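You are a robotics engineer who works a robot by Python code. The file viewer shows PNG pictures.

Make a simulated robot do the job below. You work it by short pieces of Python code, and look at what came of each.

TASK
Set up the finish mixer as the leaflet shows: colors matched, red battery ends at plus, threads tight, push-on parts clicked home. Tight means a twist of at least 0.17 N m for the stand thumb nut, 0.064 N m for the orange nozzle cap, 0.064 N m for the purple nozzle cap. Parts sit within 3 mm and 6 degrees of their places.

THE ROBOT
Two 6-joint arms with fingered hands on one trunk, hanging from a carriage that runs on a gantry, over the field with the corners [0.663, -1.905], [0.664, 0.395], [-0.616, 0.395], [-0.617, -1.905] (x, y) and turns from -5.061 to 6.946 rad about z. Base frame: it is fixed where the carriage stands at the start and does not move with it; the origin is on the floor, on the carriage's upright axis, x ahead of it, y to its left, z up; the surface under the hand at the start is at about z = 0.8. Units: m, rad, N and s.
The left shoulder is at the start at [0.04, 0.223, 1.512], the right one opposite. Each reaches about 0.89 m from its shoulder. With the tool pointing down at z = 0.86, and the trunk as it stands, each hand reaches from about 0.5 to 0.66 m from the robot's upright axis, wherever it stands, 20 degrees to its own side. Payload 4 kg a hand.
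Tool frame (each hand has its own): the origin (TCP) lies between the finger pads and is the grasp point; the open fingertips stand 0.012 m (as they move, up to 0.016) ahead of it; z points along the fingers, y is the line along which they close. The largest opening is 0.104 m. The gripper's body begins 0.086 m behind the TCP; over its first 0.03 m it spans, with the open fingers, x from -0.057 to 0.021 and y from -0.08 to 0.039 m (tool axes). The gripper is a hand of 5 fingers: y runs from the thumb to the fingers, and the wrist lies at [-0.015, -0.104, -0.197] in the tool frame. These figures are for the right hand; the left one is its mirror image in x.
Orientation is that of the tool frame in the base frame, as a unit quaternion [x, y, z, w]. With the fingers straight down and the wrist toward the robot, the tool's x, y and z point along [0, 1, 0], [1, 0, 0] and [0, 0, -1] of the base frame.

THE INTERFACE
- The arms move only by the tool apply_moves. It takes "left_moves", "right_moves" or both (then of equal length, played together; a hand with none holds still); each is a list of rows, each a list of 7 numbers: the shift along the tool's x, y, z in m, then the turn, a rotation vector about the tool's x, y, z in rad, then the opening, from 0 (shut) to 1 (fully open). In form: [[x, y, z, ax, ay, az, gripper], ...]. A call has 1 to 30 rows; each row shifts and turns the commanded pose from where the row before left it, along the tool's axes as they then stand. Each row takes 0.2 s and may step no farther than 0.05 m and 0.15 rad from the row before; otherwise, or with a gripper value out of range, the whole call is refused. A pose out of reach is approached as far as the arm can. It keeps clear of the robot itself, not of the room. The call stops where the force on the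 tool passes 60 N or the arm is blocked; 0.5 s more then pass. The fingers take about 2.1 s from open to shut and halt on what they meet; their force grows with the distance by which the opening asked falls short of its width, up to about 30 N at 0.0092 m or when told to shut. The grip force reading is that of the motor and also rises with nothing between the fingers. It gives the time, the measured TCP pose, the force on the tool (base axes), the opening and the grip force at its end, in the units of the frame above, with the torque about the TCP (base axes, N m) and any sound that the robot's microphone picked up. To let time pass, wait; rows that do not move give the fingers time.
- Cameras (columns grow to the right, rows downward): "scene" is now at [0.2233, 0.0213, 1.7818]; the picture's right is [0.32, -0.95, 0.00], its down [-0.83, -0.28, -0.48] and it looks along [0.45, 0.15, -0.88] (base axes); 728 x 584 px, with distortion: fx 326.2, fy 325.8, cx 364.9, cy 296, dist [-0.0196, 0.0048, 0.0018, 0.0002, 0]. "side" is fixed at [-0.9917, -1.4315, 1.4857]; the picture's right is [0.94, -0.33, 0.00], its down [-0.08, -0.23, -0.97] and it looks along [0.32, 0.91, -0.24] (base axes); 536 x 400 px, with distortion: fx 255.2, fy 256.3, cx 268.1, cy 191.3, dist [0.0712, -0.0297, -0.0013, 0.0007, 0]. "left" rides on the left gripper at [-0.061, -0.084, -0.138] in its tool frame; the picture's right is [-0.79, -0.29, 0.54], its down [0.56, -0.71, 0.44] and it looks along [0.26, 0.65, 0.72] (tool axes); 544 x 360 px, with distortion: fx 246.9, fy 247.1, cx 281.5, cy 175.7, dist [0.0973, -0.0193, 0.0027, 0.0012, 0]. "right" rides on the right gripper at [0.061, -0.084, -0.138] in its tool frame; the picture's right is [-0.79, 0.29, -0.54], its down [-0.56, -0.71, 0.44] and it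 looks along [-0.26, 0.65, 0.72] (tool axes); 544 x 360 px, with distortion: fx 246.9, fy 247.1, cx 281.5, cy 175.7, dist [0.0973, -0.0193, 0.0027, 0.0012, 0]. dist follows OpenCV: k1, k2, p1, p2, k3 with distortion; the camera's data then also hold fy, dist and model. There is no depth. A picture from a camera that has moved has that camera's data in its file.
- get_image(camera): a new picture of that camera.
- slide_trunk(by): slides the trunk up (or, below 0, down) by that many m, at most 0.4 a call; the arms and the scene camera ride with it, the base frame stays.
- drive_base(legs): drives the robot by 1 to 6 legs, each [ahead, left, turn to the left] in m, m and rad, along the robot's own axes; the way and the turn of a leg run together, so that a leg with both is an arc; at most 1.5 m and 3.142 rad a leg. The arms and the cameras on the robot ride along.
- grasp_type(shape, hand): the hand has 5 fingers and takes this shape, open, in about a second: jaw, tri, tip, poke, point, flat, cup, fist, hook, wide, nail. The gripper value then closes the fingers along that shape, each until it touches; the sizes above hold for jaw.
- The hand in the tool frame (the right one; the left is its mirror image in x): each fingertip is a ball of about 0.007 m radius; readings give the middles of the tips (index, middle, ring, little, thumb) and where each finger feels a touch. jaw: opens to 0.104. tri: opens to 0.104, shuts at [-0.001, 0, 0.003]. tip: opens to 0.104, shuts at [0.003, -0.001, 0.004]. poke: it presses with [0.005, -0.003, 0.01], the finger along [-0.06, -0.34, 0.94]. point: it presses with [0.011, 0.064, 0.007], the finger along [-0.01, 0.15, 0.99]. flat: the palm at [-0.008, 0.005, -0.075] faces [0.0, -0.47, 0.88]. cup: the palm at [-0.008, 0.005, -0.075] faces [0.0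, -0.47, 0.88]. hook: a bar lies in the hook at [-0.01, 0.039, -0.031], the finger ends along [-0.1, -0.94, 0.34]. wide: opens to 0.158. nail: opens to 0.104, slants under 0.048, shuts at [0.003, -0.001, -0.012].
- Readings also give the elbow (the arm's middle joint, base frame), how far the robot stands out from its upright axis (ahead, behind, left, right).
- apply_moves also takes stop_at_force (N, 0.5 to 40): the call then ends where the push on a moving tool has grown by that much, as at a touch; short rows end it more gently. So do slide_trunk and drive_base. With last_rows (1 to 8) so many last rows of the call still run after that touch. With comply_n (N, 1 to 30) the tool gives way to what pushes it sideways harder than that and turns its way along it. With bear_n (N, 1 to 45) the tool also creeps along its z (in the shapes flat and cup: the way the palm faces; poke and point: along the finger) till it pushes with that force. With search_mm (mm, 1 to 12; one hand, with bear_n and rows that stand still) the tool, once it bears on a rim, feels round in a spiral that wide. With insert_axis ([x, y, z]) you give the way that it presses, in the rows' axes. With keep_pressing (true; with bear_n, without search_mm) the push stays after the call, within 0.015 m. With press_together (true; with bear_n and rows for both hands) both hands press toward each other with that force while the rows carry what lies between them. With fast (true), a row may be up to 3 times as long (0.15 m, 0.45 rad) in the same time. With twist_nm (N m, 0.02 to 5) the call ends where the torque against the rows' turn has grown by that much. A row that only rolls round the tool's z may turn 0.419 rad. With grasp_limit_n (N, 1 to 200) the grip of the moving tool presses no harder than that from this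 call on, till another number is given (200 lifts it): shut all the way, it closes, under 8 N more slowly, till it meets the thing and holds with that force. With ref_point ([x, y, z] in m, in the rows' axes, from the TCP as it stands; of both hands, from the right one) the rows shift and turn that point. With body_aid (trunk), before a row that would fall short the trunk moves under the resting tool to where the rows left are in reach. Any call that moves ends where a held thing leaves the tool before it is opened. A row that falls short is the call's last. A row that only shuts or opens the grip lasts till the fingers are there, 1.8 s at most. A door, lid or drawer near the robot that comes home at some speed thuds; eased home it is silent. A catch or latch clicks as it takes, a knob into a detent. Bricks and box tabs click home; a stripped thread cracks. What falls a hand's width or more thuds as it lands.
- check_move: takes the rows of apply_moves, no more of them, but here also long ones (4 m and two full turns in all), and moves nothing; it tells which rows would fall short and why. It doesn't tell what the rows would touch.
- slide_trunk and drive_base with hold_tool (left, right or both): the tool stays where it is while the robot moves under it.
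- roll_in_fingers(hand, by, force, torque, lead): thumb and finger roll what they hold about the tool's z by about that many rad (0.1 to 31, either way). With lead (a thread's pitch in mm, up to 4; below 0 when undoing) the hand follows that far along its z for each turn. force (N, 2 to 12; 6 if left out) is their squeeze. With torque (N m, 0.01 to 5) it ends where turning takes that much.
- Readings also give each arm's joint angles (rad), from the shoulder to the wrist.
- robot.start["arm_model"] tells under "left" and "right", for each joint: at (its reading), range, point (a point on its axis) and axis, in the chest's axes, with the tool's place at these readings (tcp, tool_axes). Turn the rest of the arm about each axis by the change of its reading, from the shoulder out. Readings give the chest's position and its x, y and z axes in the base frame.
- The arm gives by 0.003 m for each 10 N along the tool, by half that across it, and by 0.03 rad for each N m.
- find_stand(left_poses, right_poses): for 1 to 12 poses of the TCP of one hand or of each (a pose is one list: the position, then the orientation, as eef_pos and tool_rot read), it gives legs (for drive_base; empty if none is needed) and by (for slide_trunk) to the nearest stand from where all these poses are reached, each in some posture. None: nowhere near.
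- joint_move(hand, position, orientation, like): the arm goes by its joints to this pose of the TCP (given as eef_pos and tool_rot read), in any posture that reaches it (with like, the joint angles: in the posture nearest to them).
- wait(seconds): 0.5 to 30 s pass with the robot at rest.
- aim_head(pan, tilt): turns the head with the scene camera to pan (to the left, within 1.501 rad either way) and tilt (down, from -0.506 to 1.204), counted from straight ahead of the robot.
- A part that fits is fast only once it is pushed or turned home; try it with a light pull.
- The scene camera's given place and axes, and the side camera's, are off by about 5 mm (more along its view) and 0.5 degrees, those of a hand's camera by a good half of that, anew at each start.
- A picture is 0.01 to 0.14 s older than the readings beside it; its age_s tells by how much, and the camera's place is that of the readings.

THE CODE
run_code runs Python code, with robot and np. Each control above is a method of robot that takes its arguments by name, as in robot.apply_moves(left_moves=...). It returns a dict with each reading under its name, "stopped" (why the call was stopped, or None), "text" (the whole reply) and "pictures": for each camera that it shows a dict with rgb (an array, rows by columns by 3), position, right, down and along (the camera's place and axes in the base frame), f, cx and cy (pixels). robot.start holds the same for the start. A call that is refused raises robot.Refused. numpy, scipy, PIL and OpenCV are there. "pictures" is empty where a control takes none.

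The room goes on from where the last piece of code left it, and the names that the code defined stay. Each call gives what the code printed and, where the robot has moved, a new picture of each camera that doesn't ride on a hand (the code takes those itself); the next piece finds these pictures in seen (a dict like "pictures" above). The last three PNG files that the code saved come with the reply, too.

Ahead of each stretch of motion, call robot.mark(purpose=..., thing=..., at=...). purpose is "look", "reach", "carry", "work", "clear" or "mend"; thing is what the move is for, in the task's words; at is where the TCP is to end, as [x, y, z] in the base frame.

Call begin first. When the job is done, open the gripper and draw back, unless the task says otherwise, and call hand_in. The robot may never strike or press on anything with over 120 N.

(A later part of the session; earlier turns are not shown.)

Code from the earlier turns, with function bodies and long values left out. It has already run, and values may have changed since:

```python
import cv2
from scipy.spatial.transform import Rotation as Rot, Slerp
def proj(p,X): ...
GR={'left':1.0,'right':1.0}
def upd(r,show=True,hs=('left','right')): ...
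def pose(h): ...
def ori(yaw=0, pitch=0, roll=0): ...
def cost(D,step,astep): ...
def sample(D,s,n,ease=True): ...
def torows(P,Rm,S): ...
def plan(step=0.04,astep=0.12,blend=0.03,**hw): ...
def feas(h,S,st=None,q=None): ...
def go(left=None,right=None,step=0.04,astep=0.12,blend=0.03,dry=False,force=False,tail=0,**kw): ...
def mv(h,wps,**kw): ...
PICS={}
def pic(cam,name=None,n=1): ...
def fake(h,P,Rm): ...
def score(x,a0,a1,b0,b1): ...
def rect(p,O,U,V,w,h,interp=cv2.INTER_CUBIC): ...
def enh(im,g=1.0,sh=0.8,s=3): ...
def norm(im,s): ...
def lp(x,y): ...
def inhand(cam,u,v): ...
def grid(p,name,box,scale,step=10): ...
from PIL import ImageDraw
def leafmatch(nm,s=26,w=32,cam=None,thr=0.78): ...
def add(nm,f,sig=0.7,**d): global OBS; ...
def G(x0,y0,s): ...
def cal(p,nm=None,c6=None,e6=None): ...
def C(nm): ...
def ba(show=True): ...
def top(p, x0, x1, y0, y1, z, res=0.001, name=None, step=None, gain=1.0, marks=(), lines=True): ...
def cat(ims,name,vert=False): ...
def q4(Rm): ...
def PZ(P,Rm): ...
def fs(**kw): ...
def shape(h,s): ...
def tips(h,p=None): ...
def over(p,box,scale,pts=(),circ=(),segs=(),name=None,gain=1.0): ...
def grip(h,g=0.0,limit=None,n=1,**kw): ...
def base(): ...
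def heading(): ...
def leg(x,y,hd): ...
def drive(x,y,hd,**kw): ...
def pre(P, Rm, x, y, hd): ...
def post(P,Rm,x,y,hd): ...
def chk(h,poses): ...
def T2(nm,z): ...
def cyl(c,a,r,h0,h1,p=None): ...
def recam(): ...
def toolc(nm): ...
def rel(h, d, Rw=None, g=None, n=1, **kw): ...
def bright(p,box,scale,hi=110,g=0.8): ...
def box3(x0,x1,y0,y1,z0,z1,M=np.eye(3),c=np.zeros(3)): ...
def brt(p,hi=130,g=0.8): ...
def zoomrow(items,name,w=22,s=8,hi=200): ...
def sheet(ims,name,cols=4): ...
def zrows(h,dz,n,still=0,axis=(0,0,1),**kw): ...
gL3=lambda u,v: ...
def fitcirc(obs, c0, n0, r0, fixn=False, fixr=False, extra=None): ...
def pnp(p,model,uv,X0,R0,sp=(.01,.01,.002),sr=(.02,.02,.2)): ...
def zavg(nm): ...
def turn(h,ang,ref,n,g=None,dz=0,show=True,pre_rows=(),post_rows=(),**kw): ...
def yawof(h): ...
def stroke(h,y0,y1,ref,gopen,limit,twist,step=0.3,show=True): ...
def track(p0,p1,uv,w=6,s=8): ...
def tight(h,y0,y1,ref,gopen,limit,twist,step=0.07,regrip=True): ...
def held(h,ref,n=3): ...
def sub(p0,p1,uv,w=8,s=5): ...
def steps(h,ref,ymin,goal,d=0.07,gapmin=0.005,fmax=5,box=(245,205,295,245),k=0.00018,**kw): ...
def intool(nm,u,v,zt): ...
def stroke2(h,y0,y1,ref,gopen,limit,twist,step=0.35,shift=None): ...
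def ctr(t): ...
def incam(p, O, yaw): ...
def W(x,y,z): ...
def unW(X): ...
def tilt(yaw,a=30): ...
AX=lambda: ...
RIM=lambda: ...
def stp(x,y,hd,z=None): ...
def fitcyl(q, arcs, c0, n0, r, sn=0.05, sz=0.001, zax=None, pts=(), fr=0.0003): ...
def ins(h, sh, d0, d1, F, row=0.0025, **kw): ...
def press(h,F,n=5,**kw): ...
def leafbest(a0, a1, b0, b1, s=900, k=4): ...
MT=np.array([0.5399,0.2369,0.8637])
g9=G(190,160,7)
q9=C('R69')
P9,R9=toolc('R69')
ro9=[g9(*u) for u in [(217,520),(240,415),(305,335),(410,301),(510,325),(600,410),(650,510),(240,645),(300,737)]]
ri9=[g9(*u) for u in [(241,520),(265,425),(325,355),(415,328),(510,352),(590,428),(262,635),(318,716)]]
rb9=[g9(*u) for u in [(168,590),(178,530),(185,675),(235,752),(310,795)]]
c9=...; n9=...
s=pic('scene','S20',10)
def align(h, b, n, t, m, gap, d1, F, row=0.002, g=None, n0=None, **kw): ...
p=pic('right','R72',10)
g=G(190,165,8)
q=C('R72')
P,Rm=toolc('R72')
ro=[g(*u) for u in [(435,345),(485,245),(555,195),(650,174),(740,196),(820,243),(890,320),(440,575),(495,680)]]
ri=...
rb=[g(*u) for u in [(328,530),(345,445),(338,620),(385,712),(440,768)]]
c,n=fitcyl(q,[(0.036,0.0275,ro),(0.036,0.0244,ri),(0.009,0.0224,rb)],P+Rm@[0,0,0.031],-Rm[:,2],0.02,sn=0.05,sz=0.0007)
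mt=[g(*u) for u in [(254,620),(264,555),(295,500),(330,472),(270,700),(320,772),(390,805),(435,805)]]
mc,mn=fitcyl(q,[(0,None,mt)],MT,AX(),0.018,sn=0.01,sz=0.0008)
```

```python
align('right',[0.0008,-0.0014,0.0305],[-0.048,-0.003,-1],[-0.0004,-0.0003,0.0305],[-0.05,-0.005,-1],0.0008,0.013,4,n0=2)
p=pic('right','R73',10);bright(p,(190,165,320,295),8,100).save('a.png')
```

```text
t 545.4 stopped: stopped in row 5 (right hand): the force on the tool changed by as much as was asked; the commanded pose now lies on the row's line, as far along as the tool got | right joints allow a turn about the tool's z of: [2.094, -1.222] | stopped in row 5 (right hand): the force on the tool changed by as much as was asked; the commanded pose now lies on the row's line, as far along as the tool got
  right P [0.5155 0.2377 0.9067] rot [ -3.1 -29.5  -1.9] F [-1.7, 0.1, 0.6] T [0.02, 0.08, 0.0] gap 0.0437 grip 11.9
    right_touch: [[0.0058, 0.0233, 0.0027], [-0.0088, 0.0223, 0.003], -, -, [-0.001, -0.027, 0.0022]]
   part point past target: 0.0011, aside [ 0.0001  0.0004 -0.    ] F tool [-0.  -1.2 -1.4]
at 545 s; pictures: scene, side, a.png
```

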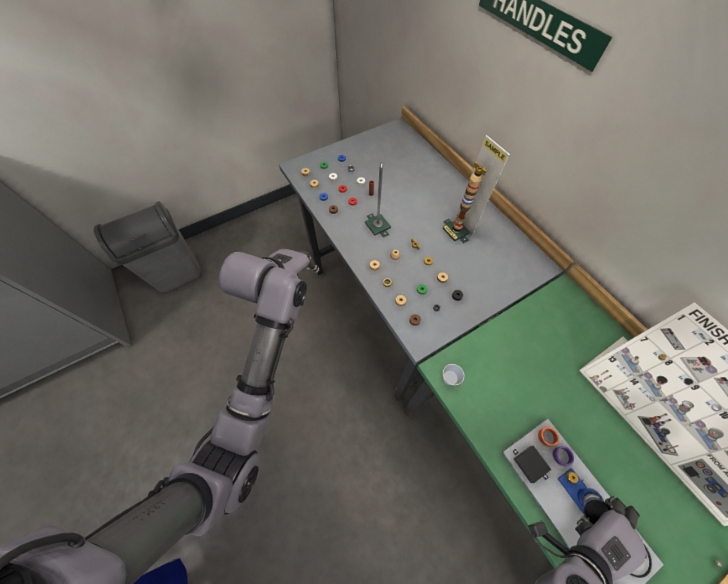

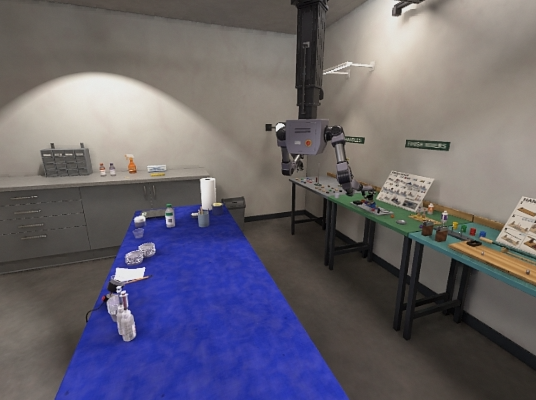

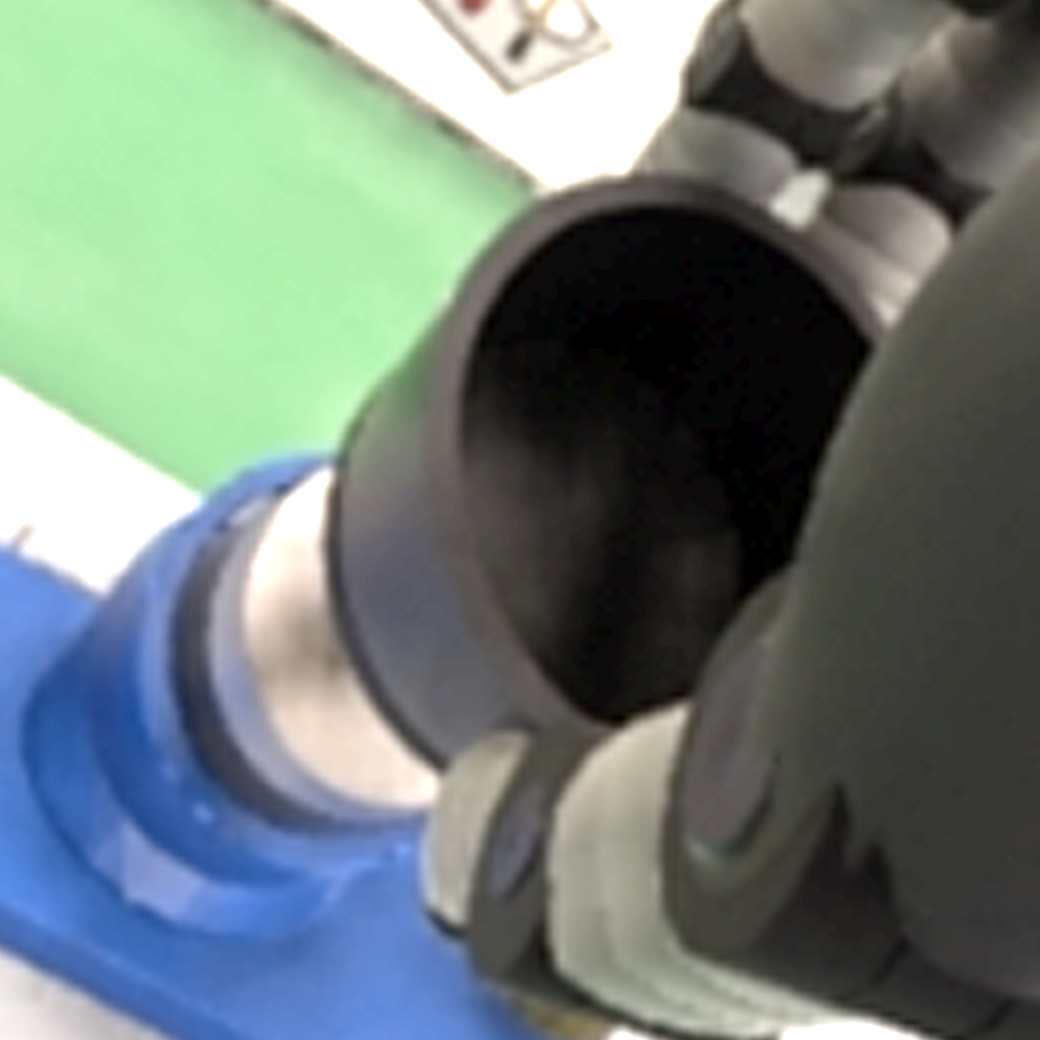

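```python
def edge_refine(q,c,n,r,ts,w=2.5,sign=0,ch=None):
    # refine projected circle points to the strongest radial gradient
    im=q['rgb'].astype(np.float32);im=im.mean(2) if ch is None else im@np.array(ch,np.float32)
    n=np.array(n)/np.linalg.norm(n);v=np.array(q['position'])-c;a=v-n*(v@n);a/=np.linalg.norm(a);b=np.cross(n,a);out=[]
    for t in np.radians(ts):
        X=lambda t:c+r*(np.cos(t)*a+np.sin(t)*b)
        u=proj(q,X(t));tg=proj(q,X(t+0.01))-u;tg/=np.linalg.norm(tg);nr=np.array([tg[1],-tg[0]])
        if nr@(u-proj(q,c))<0: nr=-nr
        s=np.arange(-w,w+.01,0.125);pr=0
        for k in(-1,0,1):
            U=(u+tg*k)[None]+s[:,None]*nr;pr=pr+cv2.remap(im,U[:,0].astype(np.float32)[None],U[:,1].astype(np.float32)[None],cv2.INTER_CUBIC)[0]
        d=np.gradient(np.convolve(pr,np.ones(5)/5,'same'))[4:-4];d=np.abs(d) if sign==0 else d*sign;i=np.argmax(d)
        out.append(tuple(u+nr*s[4+i]))
    return out
for nm in('R71','R72','R73'):
    q=C(nm);P,Rm=toolc(nm);c=P+Rm@[0.0008,-0.0012,0.0305];n=Rm@np.array([-0.055,-0.003,-1]);n/=np.linalg.norm(n)
    for it in range(2):
        ri=edge_refine(q,c+n*0.036,n,0.0244,range(-175,-60,10),sign=1)+edge_refine(q,c+n*0.036,n,0.0244,[5,15],sign=1)
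        ri=edge_refine(q,c+n*0.036,n,0.0244,TS:=list(range(60,180,10)),sign=1) if proj(q,c+n*0.036+0.02*np.cross(n,np.array(q['position'])-c)/np.linalg.norm(np.cross(n,np.array(q['position'])-c)))[1]<proj(q,c+n*0.036)[1] else ri
        sg=1 if 'TS' in globals() and TS else -1
        break
    print(nm,np.round(ri[:3],1),np.round(ri[-2:],1))
```

```text
R71 [[299.3 211.8]
 [298.  206. ]
 [294.4 201.7]] [[252.4 241.1]
 [256.4 247. ]]
R72 [[299.3 211.8]
 [298.1 205.9]
 [294.5 201.6]] [[252.  241.3]
 [256.1 247.2]]
R73 [[299.3 211.8]
 [299.6 204.8]
 [294.2 201.8]] [[252.4 241.1]
 [256.3 247.1]]
at 545 s; pictures: none, as the robot has not moved
```

```python
def dots(q,box,s,uvs,hi=110,circ=()):
    im=over(brt(q,hi),box,s,circ=circ);d=ImageDraw.Draw(im)
    for u,v in uvs: x,y=(u-box[0])*s,(v-box[1])*s;d.ellipse([x-2,y-2,x+2,y+2],fill=(255,0,0))
    return im
ims=[]
for nm in('R71','R72','R73'):
    q=C(nm);P,Rm=toolc(nm);c=P+Rm@[0.0008,-0.0012,0.0305];n=Rm@np.array([-0.055,-0.003,-1]);n/=np.linalg.norm(n);mc,mn=MT,AX()
    for it in range(2):
        ri=edge_refine(q,c+n*0.036,n,0.0244,list(range(-135,-45,10))+[15,25,35],1.8,sign=1)
        ro=edge_refine(q,c+n*0.036,n,0.0275,list(range(-90,-50,8)),1.8,sign=1)
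        rb=edge_refine(q,c+n*0.009,n,0.0224,list(range(-60,25,8)),1.8,sign=1)
        mt=edge_refine(q,mc,mn,0.018,list(range(-70,65,10)),2.8 if it==0 else 1.5,sign=-1,ch=[1,0,0])
        c,n=fitcyl(q,[(0.036,0.0275,ro),(0.036,0.0244,ri),(0.009,0.0224,rb)],P+Rm@[0,0,0.0305],-Rm[:,2],0.02,sn=0.08,sz=0.0003,fr=0.0001)
        mc,mn=fitcyl(q,[(0,None,mt)],MT,AX(),0.018,sn=0.005,sz=0.0008,fr=0.0001)
    print(nm,'holder',(Rm.T@(c-P)).round(4),(Rm.T@n).round(3),'nub',(Rm.T@(mc+mn*0.022-P)).round(4),(Rm.T@mn).round(3))
    ims.append(dots(q,(210,180,305,280),5,ri+ro+rb+mt))
cat(ims,'a.png')
```

```text
cyl c [0.5216 0.2401 0.8947] n [-0.4901 -0.0531  0.8701] dr 0.0000 rms 0.20
cyl c [0.5389 0.2365 0.8632] n [-0.4999  0.011   0.866 ] dr 0.0000 rms 0.13
cyl c [0.5216 0.2402 0.8947] n [-0.4888 -0.054   0.8707] dr 0.0000 rms 0.22
cyl c [0.5389 0.2365 0.8633] n [-0.4999  0.011   0.866 ] dr 0.0000 rms 0.13
R71 holder [ 0.0013 -0.0017  0.0304] [-0.06   0.012 -0.998] nub [-0.0021 -0.0023  0.0443] [ 0.005 -0.001 -1.   ]
cyl c [0.5273 0.2377 0.8813] n [-0.4848  0.0129  0.8745] dr 0.0000 rms 0.21
cyl c [0.5392 0.2358 0.8636] n [-0.5     0.0107  0.866 ] dr 0.0000 rms 0.17
cyl c [0.5273 0.2377 0.8813] n [-0.4849  0.0124  0.8745] dr 0.0000 rms 0.20
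cyl c [0.5393 0.2358 0.8636] n [-0.4999  0.0107  0.866 ] dr 0.0000 rms 0.15
R72 holder [ 0.0011 -0.0017  0.0304] [-0.049  0.01  -0.999] nub [-0.0006 -0.0003  0.0298] [-0.051 -0.007 -0.999]
cyl c [0.529  0.2375 0.8806] n [-0.4788 -0.0173  0.8778] dr 0.0001 rms 0.23
cyl c [0.5397 0.2361 0.8638] n [-0.4999  0.0108  0.866 ] dr 0.0000 rms 0.18
cyl c [0.529  0.2374 0.8806] n [-0.4782 -0.0153  0.8781] dr 0.0000 rms 0.28
cyl c [0.5397 0.2361 0.8639] n [-0.4998  0.0107  0.8661] dr 0.0000 rms 0.22
R73 holder [ 0.0019 -0.0021  0.0304] [-0.073  0.017 -0.997] nub [ 0.0007 -0.0011  0.0283] [-0.048 -0.008 -0.999]
at 545 s; pictures: a.png
```

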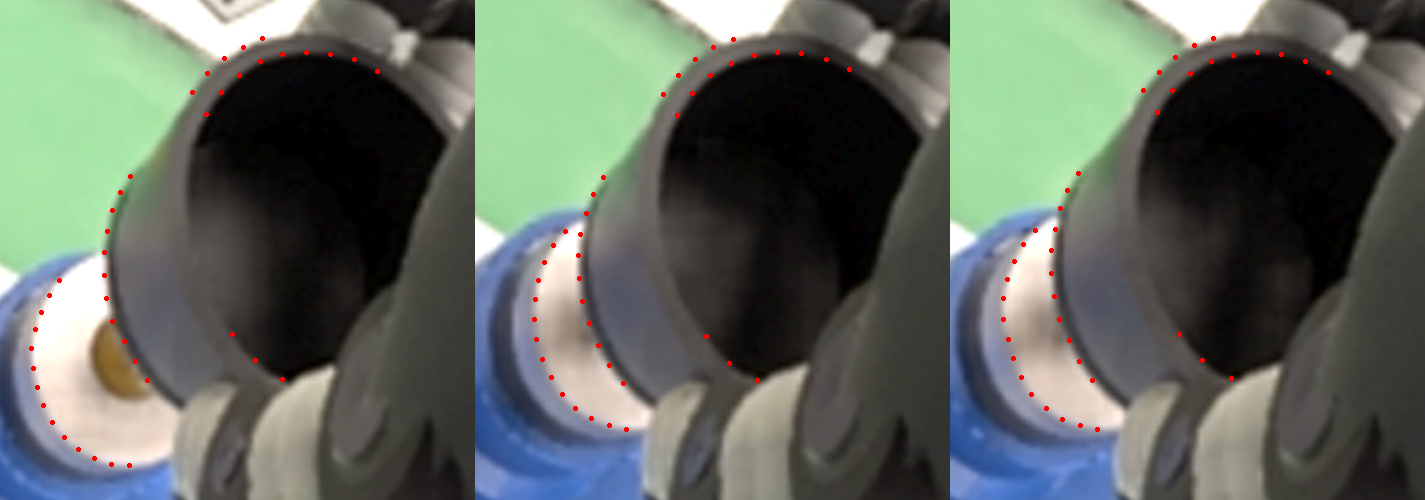

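```python
robot.mark(purpose='work',thing='cup holder',at=[float(x) for x in pose('right')[0]-AX()*0.006])
upd(robot.apply_moves(right_moves=[[0.0004,-0.0004,0,0,0,0,0]],grasp_limit_n=17),hs=('right',))
press('right',9,5,search_mm=2.5,insert_axis=[0.05,0.006,1.0])
p=pic('right','R74',10);bright(p,(190,165,320,295),8,100).save('a.png')
```

```text
t 546.0 stopped: None | right joints allow a turn about the tool's z of: [2.094, -1.222]
  right P [0.5156 0.2379 0.9067] rot [ -3.1 -29.5  -1.9] F [-2.5, 0.8, -0.8] T [0.03, 0.02, 0.0] gap 0.0423 grip 16.6
    right_touch: [[0.0058, 0.0231, 0.003], [-0.0098, 0.0228, 0.0033], -, -, [0.0, -0.0269, 0.0014]]
t 554.8 stopped: stopped in row 5 (right hand): it sank and bears again, or is held from two sides; the commanded pose is now the measured one | right joints allow a turn about the tool's z of: [2.094, -1.047] | the right tool went since the first touch: [0.0018, -0.0005, -0.0041] | heard: snap | stopped in row 5 (right hand): it sank and bears again, or is held from two sides; the commanded pose is now the measured one
  right P [0.517  0.2373 0.9016] rot [ -4.  -29.3  -1.9] F [-1.0, 0.7, 1.0] T [0.06, 0.04, -0.01] gap 0.0424 grip 17.3
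    right_mean force: [-3.76, 0.5, 4.66]
    right_touch: [[0.0061, 0.0231, 0.0028], [-0.0104, 0.023, 0.0012], -, -, [-0.0003, -0.0264, 0.0019]]
   went (tool) [-0.0003 -0.0013  0.0052] F tool [ 0.6 -0.4 -1.4]
at 555 s; pictures: scene, side, a.png
```

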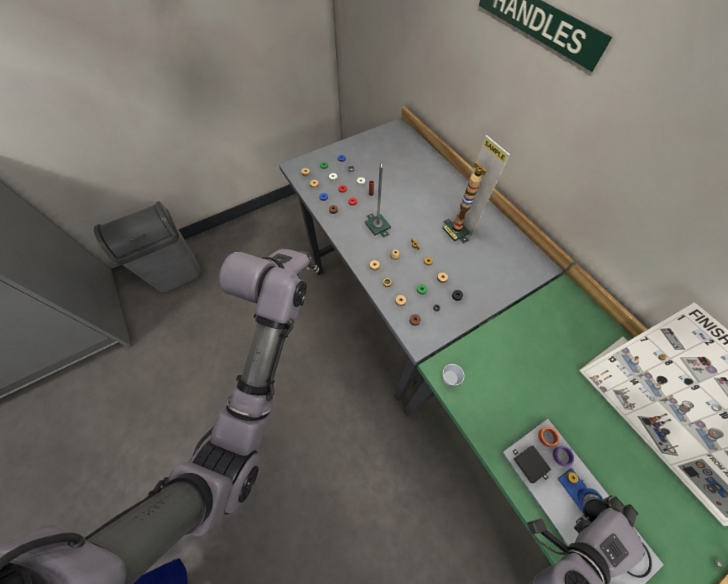

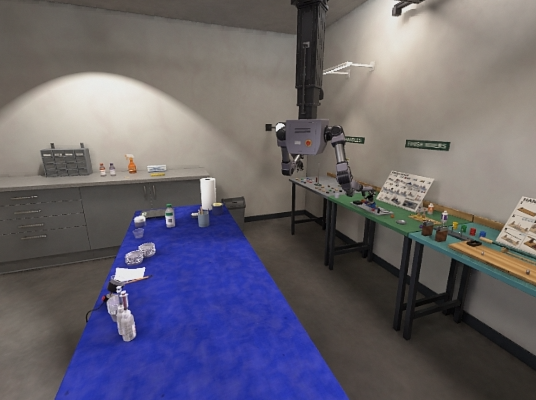

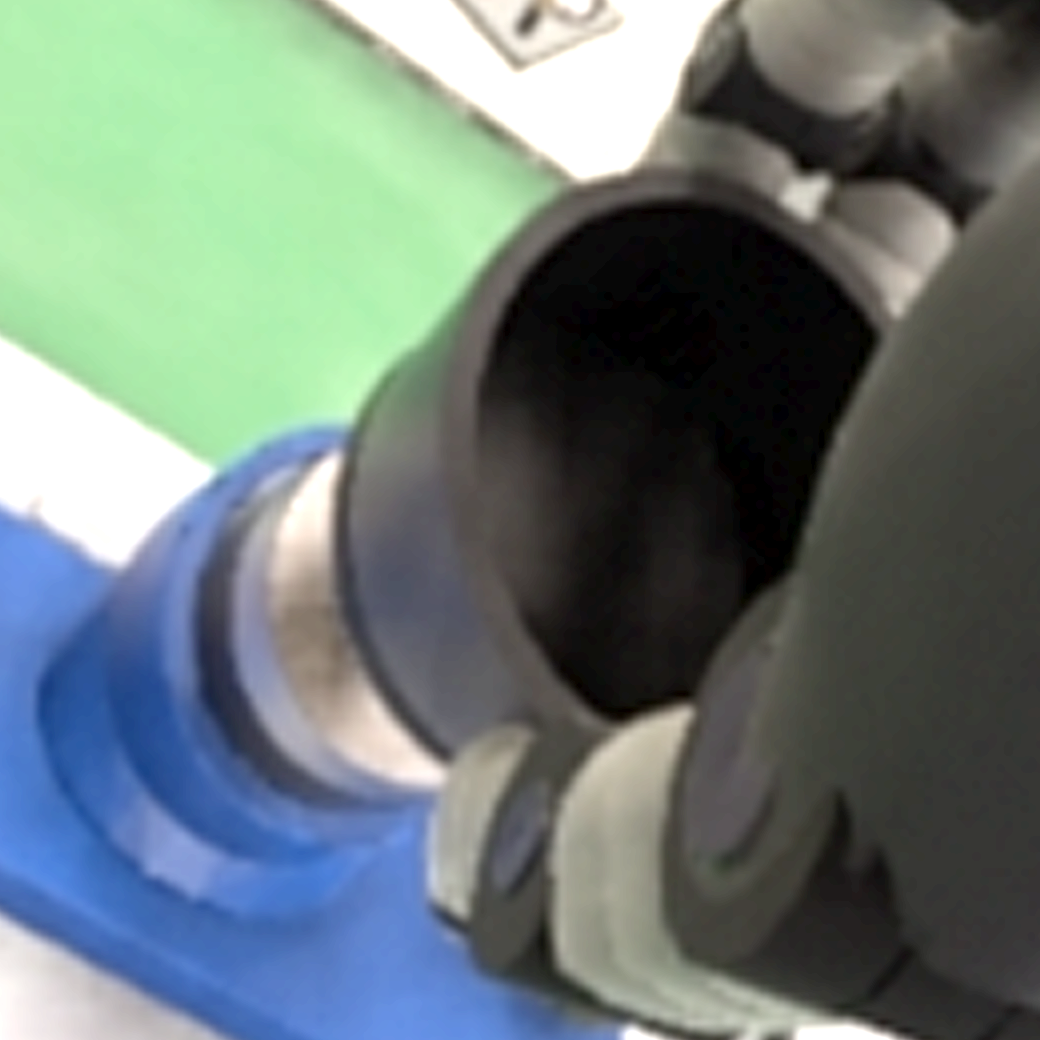

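```python
ax=pose('right')[1].T@(-AX())
zrows('right',-0.0035,1,still=2,axis=ax)
p=pic('right','R75',10)
print('motor edge',track(PICS['R74'],PICS['R75'],(224,243),5,4),'socket',track(PICS['R74'],PICS['R75'],(170,222),8,4))
cat([bright(PICS[n],(190,205,265,285),8,130) for n in('R74','R75')],'a.png')
```

```text
t 555.4 stopped: None | right joints allow a turn about the tool's z of: [2.094, -1.047]
  right P [0.5155 0.2366 0.9044] rot [ -4.  -29.3  -1.9] F [-0.4, 0.4, -2.4] T [0.03, 0.05, 0.01] gap 0.0424 grip 16.8
    right_mean force: [0.01, 0.36, -1.19]
    right_touch: [[0.0063, 0.023, 0.0029], [-0.0097, 0.0224, 0.0018], -, -, [0.0, -0.0271, 0.002]]
motor edge [-0.25  0.  ] socket [-1.25  0.75]
at 555 s; pictures: scene, side, a.png
```

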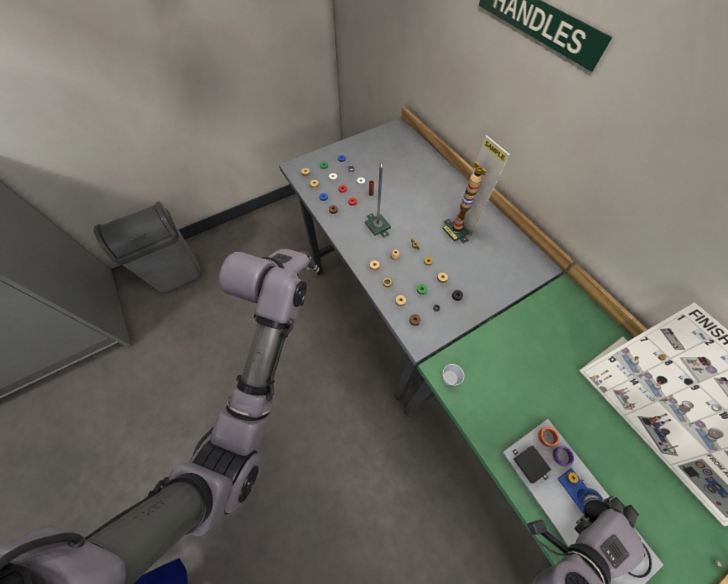

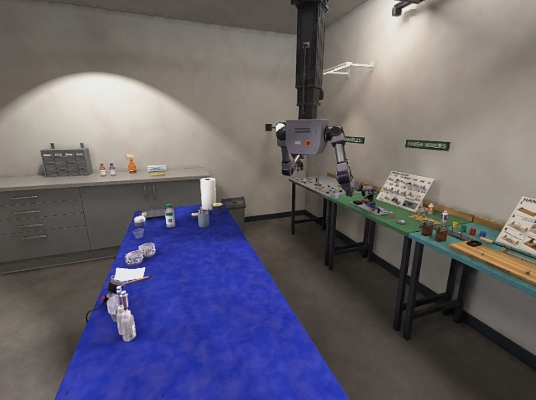

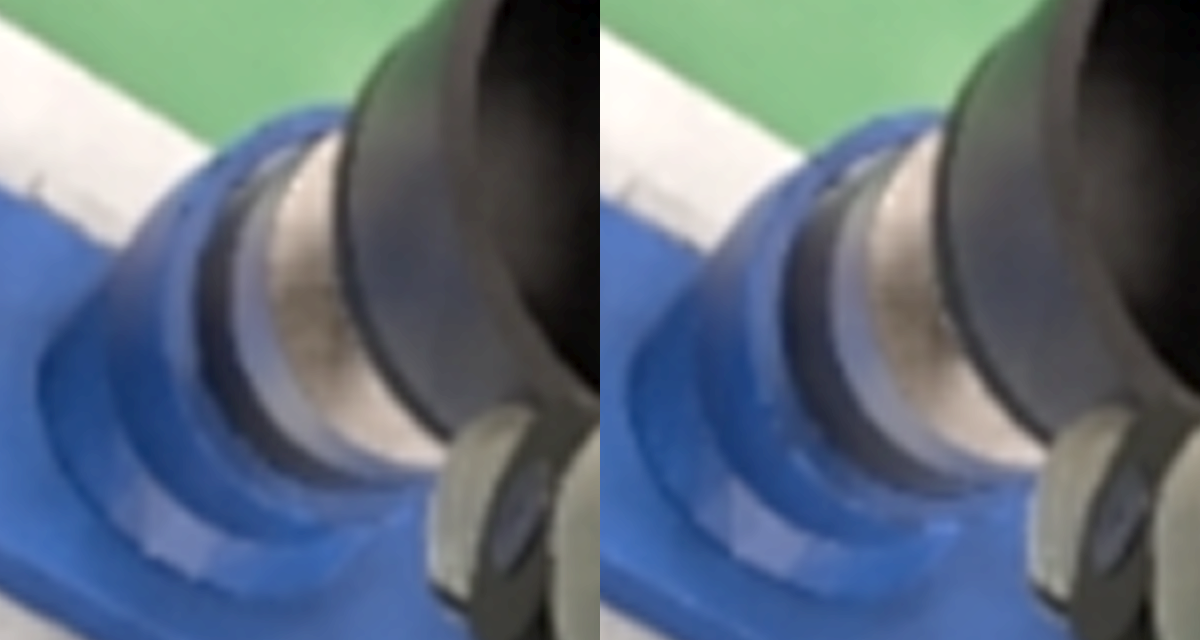

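```python
robot.mark(purpose='clear',thing='cup holder',at=[float(x) for x in MT+AX()*0.09])
a=[float(x) for x in ax]
upd(robot.apply_moves(right_moves=[[a[0]*.004,a[1]*.004,0.004,0,0,0,0],[0,0,0,0,0,0,0],[0,0,0,0,0,0,0.66],[-a[0]*.02,-a[1]*.02,-0.02,0,0,0,0.68],[-a[0]*.025,-a[1]*.025,-0.025,0,0,0,0.72]]),hs=('right',));GR['right']=0.72
p=pic('right','R76',10);s=pic('scene','S21',10)
bright(p,(180,170,310,300),8,120).save('a.png')
cat([bright(s,(433,355,473,395),14,240,1.2),bright(PICS['S15'],(400,335,440,375),14,240,1.2)],'b.png')
for S_ in[(-0.0157,0.3883,45),(-0.0157,0.3883,50),(-0.05,0.3883,45)]:
    print(S_)
    chk('right',[pre(P,Rm,*S_) for P,Rm in [([0.462,0.622,0.92],ori(50)),([0.462,0.622,0.84],ori(50))]])
    chk('right',[pre(P,Rm,*S_) for P,Rm in [(MT+AX()*0.13,tilt(5)),(MT+AX()*0.06,tilt(5))]])
print([ (n,proj(C(n),[0.462,0.622,0.82]).round()) for n in PICS if n[0]!='S' and (np.array([0.462,0.622,0.82])-C(n)['position'])@C(n)['along']>0.08 and 0<proj(C(n),[0.462,0.622,0.82])[0]<544 and 0<proj(C(n),[0.462,0.622,0.82])[1]<360])
```

```text
t 558.0 stopped: None | right joints allow a turn about the tool's z of: [2.094, -3.84]
  right P [0.4967 0.2377 0.9409] rot [ -4.  -29.3  -1.9] F [0.3, -0.5, -0.1] T [0.01, 0.0, 0.01] gap 0.0738 grip 0.0
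(-0.0157, 0.3883, 45)
chk ["right hand would fall short: row 1, 2 (row 1: the arm would meet the robot's body; short by 0.078 m and 0.227 rad; the last pose is in reach with the trunk moved by 0.05 m; with body_aid the robot looks for a place from which the rows are in reach)"]
chk ok
(-0.0157, 0.3883, 50)
chk ok
chk ok
(-0.05, 0.3883, 45)
chk ok
chk ok
[('R8', array([ 22., 103.])), ('R27', array([ 87., 215.])), ('R28', array([130., 193.])), ('R29', array([278.,  30.])), ('R30', array([289.,   8.])), ('R31', array([288.,   8.])), ('R32', array([293.,   0.])), ('R34', array([65., 48.])), ('R35', array([65., 17.]))]
at 558 s; pictures: scene, side, a.png, b.png
```

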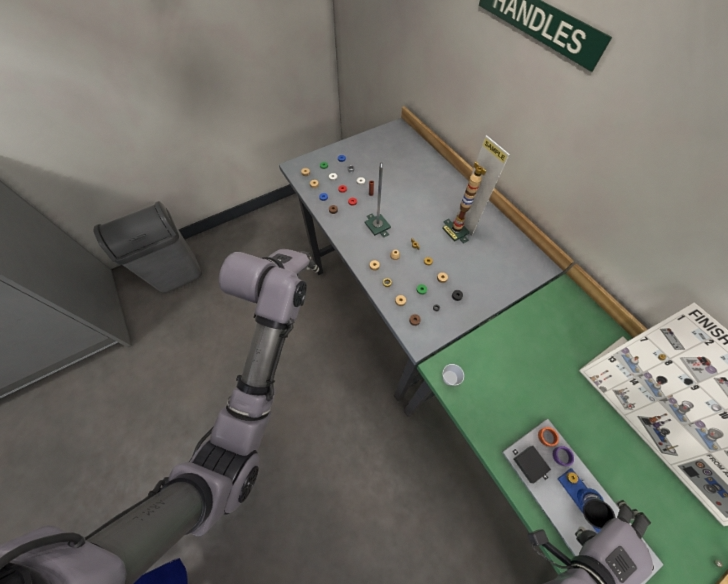

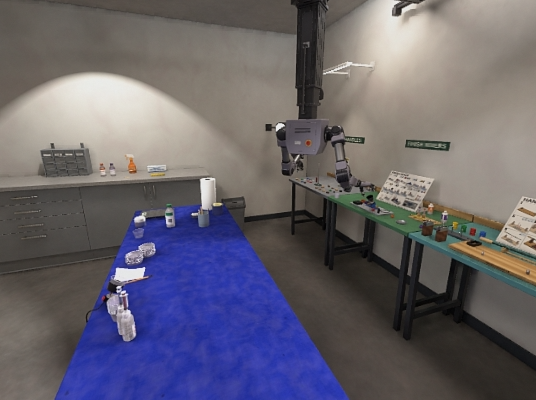

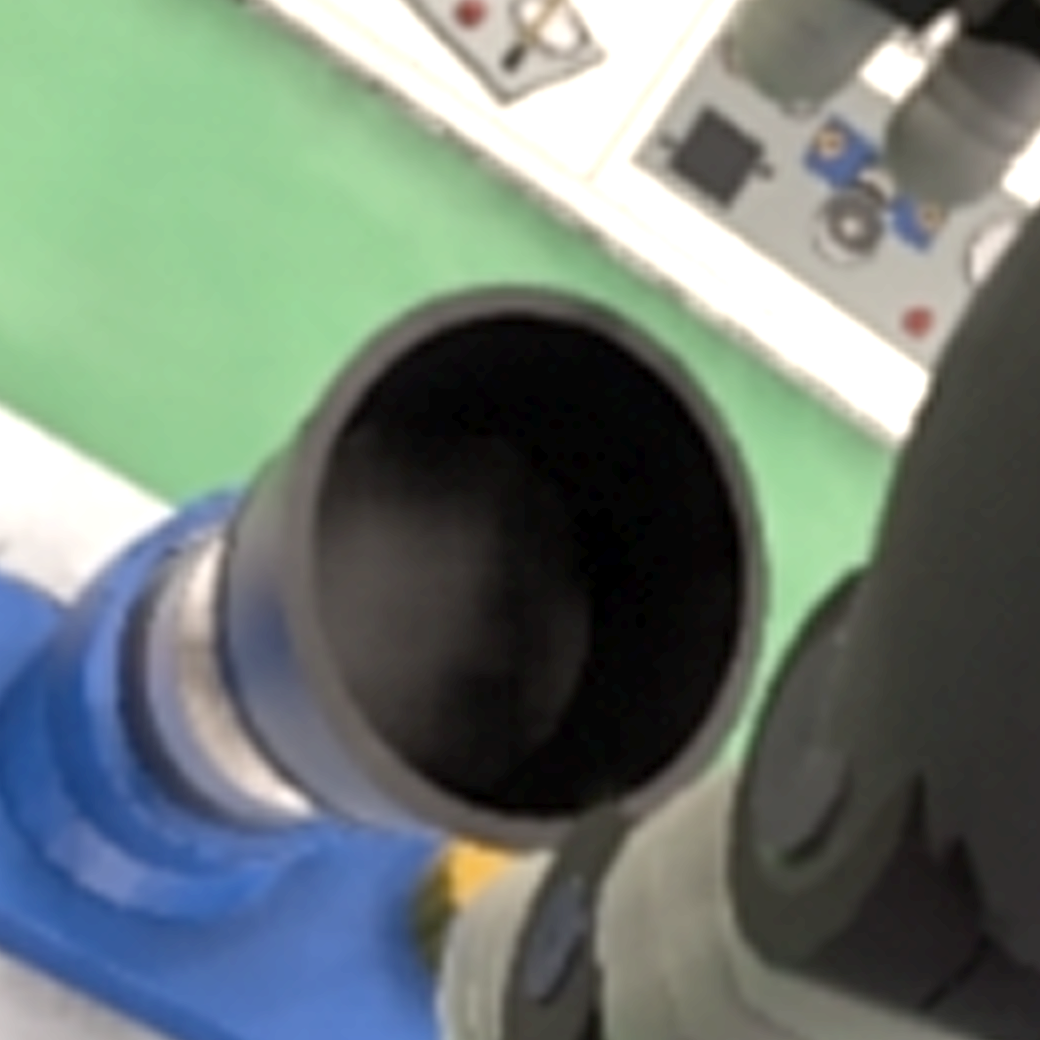

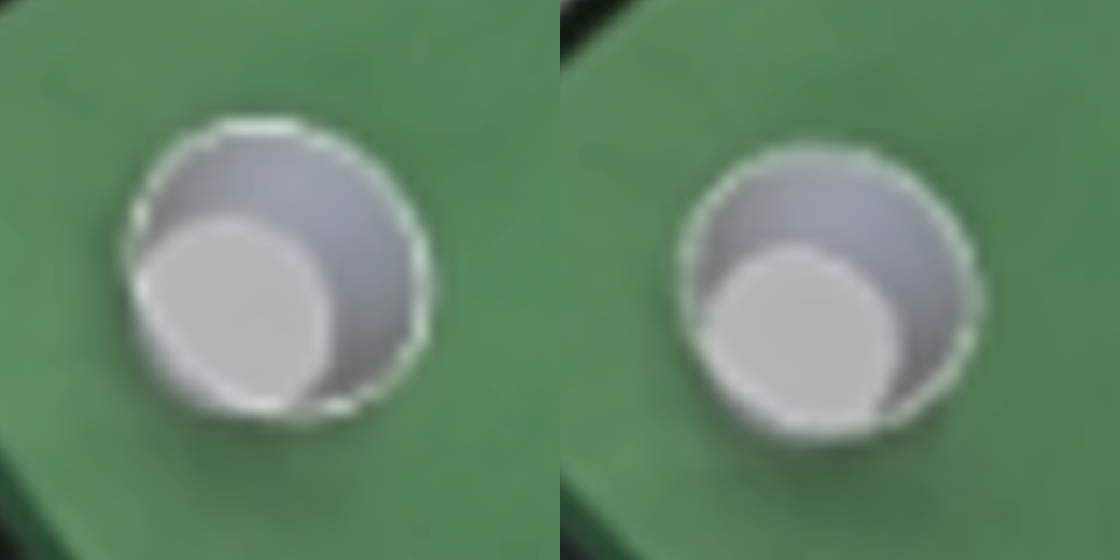

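```python
cat([bright(PICS['R27'],(35,165,140,265),6,170,1),bright(PICS['R28'],(80,140,185,240),6,170,1)],'a.png')
g=G(180,170,8);q=C('R76');P,Rm=toolc('R76');c=MT+AX()*0.014;n=AX()
for it in range(3):
    ri=edge_refine(q,c+n*0.036,n,0.0244,list(range(-180,-45,12))+list(range(30,90,12))+list(range(110,180,12)),3 if it==0 else 1.5,sign=1)
    ro=edge_refine(q,c+n*0.036,n,0.0275,list(range(-180,-50,12))+list(range(130,180,12)),3 if it==0 else 1.5,sign=1)
    rb=edge_refine(q,c+n*0.009,n,0.0224,list(range(-20,45,8)),3 if it==0 else 1.5,sign=1)
    c,n=fitcyl(q,[(0.036,0.0275,ro),(0.036,0.0244,ri),(0.009,0.0224,rb)],MT+AX()*0.014,AX(),0.02,sn=0.08,sz=0.002,fr=0.0001)
print((c-MT)@AX(),c-MT-AX()*((c-MT)@AX()),np.degrees(np.arccos(n@AX())))
HB,HN=c,n
dots(q,(180,170,310,300),7,ri+ro+rb,circ=[(MT,0.018,AX())]).save('b.png')
```

```text
cyl c [0.5281 0.2405 0.8787] n [-0.4977 -0.0571  0.8655] dr 0.0002 rms 1.18
cyl c [0.5291 0.2392 0.8771] n [-0.496  -0.0356  0.8676] dr 0.0000 rms 0.13
cyl c [0.5293 0.2386 0.8766] n [-0.4914 -0.0228  0.8706] dr 0.0000 rms 0.15
0.016525033588724966 [-0.0024  0.0015 -0.0014] 2.0662714678838987
at 558 s; pictures: a.png, b.png
```

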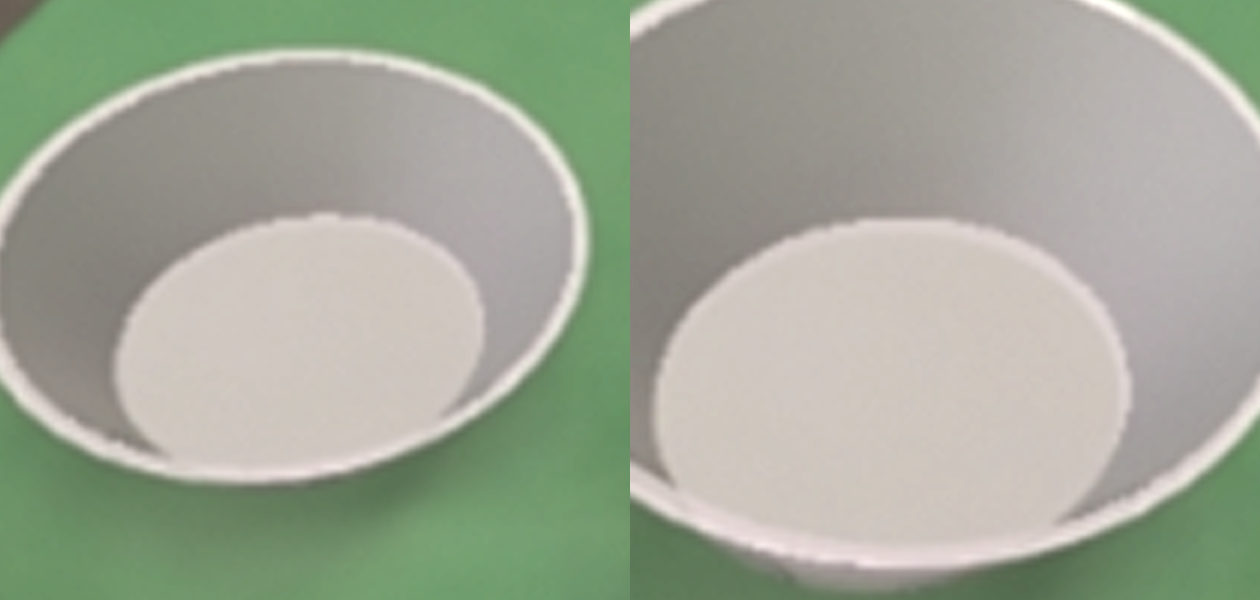

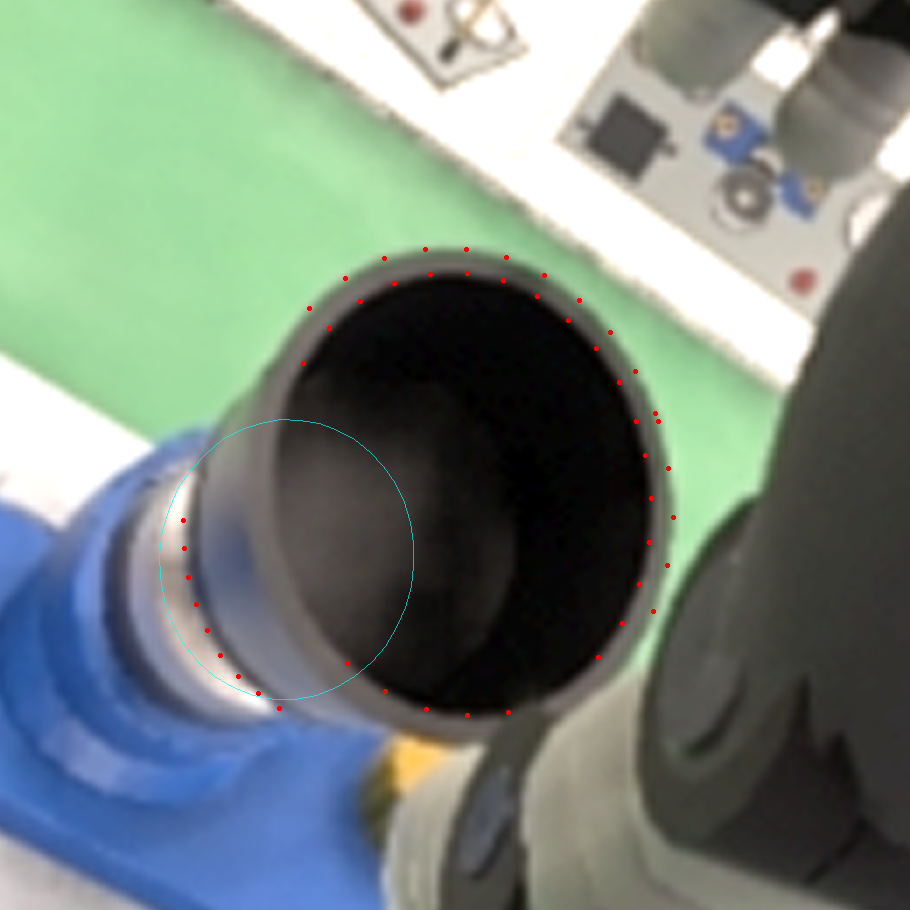

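```python
a=C('R27');b=C('R28');s=C('S21');ga=G(35,165,6);gb=G(80,140,6);gs=G(433,355,14)
ao=[ga(*u) for u in [(5,215),(80,125),(200,65),(320,47),(450,70),(550,140),(590,240),(560,335),(470,415),(350,470),(230,483),(100,452),(20,390)]]
bo=[gb(u-630,v) for u,v in [(640,505),(760,555),(900,570),(1050,540),(1170,488),(1250,420),(1200,50),(1255,120),(640,22)]]
so=[gs(*u) for u in [(124,250),(160,160),(255,115),(360,150),(425,240),(432,310),(385,395),(300,424)]]
cc,_,cr=fitcirc([(a,ao),(b,bo),(s,so)],[0.462,0.622,0.84],[0,0,1],0.028,fixn=True)
af=[ga(*u) for u in [(115,370),(150,290),(240,230),(330,214),(430,245),(484,325),(460,395),(140,435)]]
bf=[gb(u-630,v) for u,v in [(654,410),(690,310),(790,238),(900,217),(1030,245),(1110,320),(1130,395),(1100,480),(665,468)]]
_=fitcirc([(a,af),(b,bf)],[cc[0],cc[1],0.802],[0,0,1],0.02,fixn=True)
```

```text
c [0.4627 0.622  0.8379] n [0. 0. 1.] tilt 0.0 r 0.0283 rms 0.67
c [0.4629 0.6206 0.8057] n [0. 0. 1.] tilt 0.0 r 0.0191 rms 0.22
at 558 s; pictures: none, as the robot has not moved
```

```python
robot.mark(purpose='reach',thing='cup',at=[0.4627,0.622,0.835])
S_=(-0.0157,0.3883,50)
P,Rm=pose('right');Pp,Rp=pre([0.4627,0.622,0.90],ori(50),*S_);print(Pp)
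mv('right',[(P+[-0.005,0.03,0.02],Rm,0.72),(Pp,Rp,0.72)],step=0.04,blend=0.03)
drive(*S_)
mv('right',[([0.4627,0.622,0.872],ori(50),0.72)],step=0.02)
p=pic('right','R77',8)
q=C('R77')
over(brt(q,200),(190,160,330,300),7,circ=[([0.4627,0.622,0.839],0.0283,[0,0,1]),([0.4627,0.622,0.80],0.0195,[0,0,1])],name='a.png');print(toolc('R77')[0])
```

```text
[0.4961 0.5351 0.9   ]
t 560.4 stopped: None | right joints allow a turn about the tool's z of: [0.0, -2.443]
  right P [0.4954 0.5365 0.9004] rot [-0.1 -0.2 39.7] F [-0.7, -0.4, -0.2] T [0.0, 0.0, 0.01] gap 0.0739 grip 0.0
t 561.6 stopped: None | 
  left P [0.1147 0.98   1.0297] rot [-0.2  0.2 50.4] F [0.2, -0.1, 0.3] T [0.02, 0.04, 0.01] gap 0.104 grip 0.0
  right P [0.4616 0.6234 0.9014] rot [ 0.1 -0.3 49.8] F [0.5, -0.7, 0.3] T [0.02, 0.01, 0.03] gap 0.0739 grip 0.1
  base [-0.0172, 0.3878, 0.88] 0.8741886545683931
t 562.5 stopped: None | right joints allow a turn about the tool's z of: [0.175, -3.142]
  right P [0.4625 0.6229 0.8712] rot [ 0.1 -0.3 49.8] F [-0.1, -0.4, 0.7] T [0.03, -0.02, -0.01] gap 0.0739 grip 0.0
[0.4632 0.6215 0.8716]
at 563 s; pictures: scene, side, a.png
```

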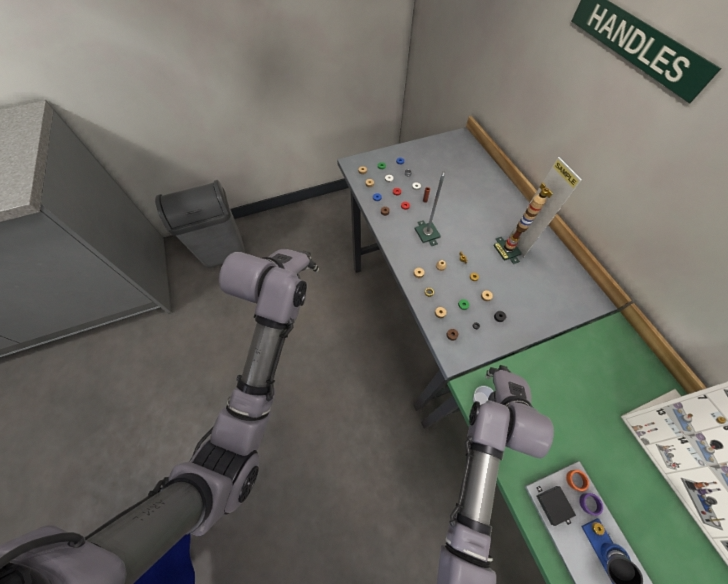

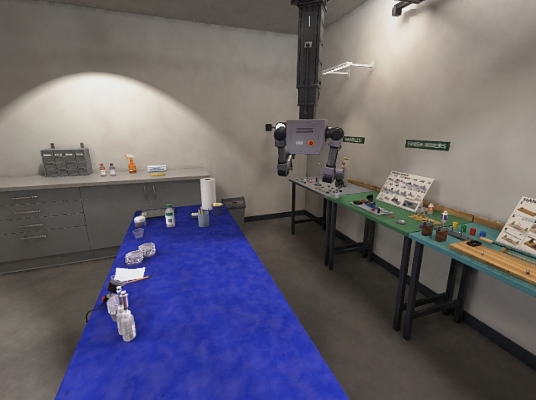

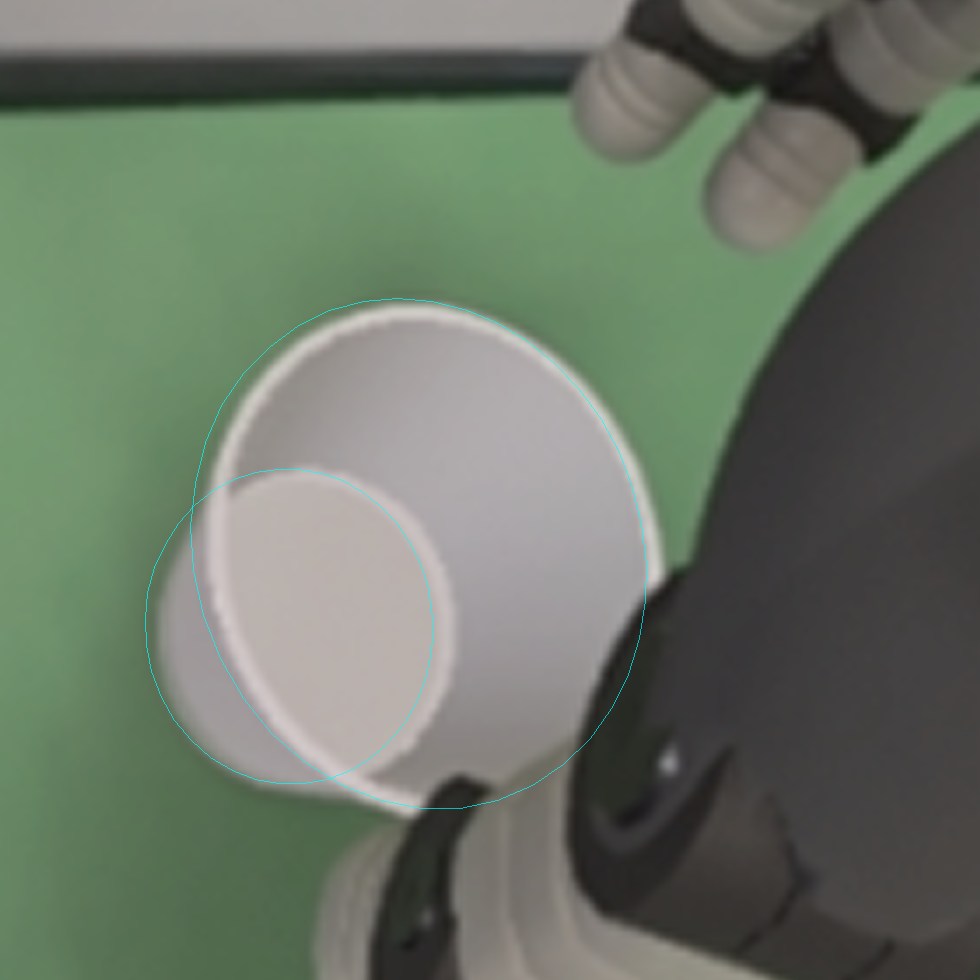

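```python
g=G(190,160,7);q=C('R77');P,Rm=toolc('R77')
ro=[g(*u) for u in [(204,530),(225,425),(290,342),(400,302),(500,322),(590,395),(645,490),(664,575),(228,650),(290,750),(400,815)]]
rb=[g(*u) for u in [(158,630),(170,565),(180,712),(230,772),(300,795)]]
cc,_,cr=fitcirc([(a,ao),(b,bo),(q,ro)],[0.462,0.622,0.84],[0,0,1],0.028,fixn=True)
for H in(0.038,0.039,0.040,0.041):
    c,n=fitcyl(q,[(H,0.0283,ro),(0,0.0195,rb)],[0.4627,0.622,0.80],[0,0,1],0.02,sn=0.002,sz=0.0003)
c,n=fitcyl(q,[(0.039,0.0283,ro),(0,0.0195,rb)],[0.4627,0.622,0.80],[0,0,1],0.02,sn=0.002,sz=0.0003)
d=Rm.T@(c-P)-[-0.0007,-0.0008,0.0355];print(d)
upd(robot.apply_moves(right_moves=[[float(d[0]),float(d[1]),0.012,0,0,0,0.71],[0,0,0.014,0,0,0,0.69],[0,0,float(d[2]-0.026),0,0,0,0.66]]),hs=('right',));GR['right']=0.66
grip('right',0,limit=8,n=4)
p=pic('right','R78',8)
bright(p,(200,150,340,290),7,200).save('a.png');print(toolc('R78')[0])
```

```text
c [0.4631 0.6211 0.8402] n [0. 0. 1.] tilt 0.0 r 0.0280 rms 0.76
cyl c [0.4647 0.621  0.8001] n [0.0006 0.0007 1.    ] dr 0.0006 rms 0.24
cyl c [0.4642 0.6209 0.8   ] n [-0.0007  0.0003  1.    ] dr 0.0004 rms 0.27
cyl c [0.4638 0.6208 0.8   ] n [-0.002  0.     1.   ] dr 0.0002 rms 0.37
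cyl c [0.4634 0.6206 0.7999] n [-0.0033 -0.0003  1.    ] dr -0.0000 rms 0.50
cyl c [0.4642 0.6209 0.8   ] n [-0.0007  0.0003  1.    ] dr 0.0004 rms 0.27
[-0.0005  0.0007  0.0361]
t 563.7 stopped: None | right joints allow a turn about the tool's z of: [0.349, -2.269]
  right P [0.4626 0.6213 0.8333] rot [ 0.1 -0.3 49.8] F [0.8, 0.0, 0.3] T [-0.02, 0.02, 0.03] gap 0.0688 grip 0.1
t 565.7 stopped: None | right joints allow a turn about the tool's z of: [0.349, -2.269]
  right P [0.4626 0.6214 0.8335] rot [ 0.1 -0.3 49.8] F [-1.0, 0.4, 1.0] T [0.0, -0.01, 0.03] gap 0.0425 grip 8.1
    right_mean force: [0.06, -0.07, 0.03]
    right_touch: [[0.0071, 0.0221, 0.0032], [-0.0096, 0.0225, 0.0024], -, -, [-0.0014, -0.0259, 0.0025]]
   tips [[0.0083, 0.0266, 0.0045], [-0.0105, 0.0269, 0.003]] [0.0001, -0.03, 0.0034]
[0.4627 0.6228 0.8341]
at 566 s; pictures: scene, side, a.png
```

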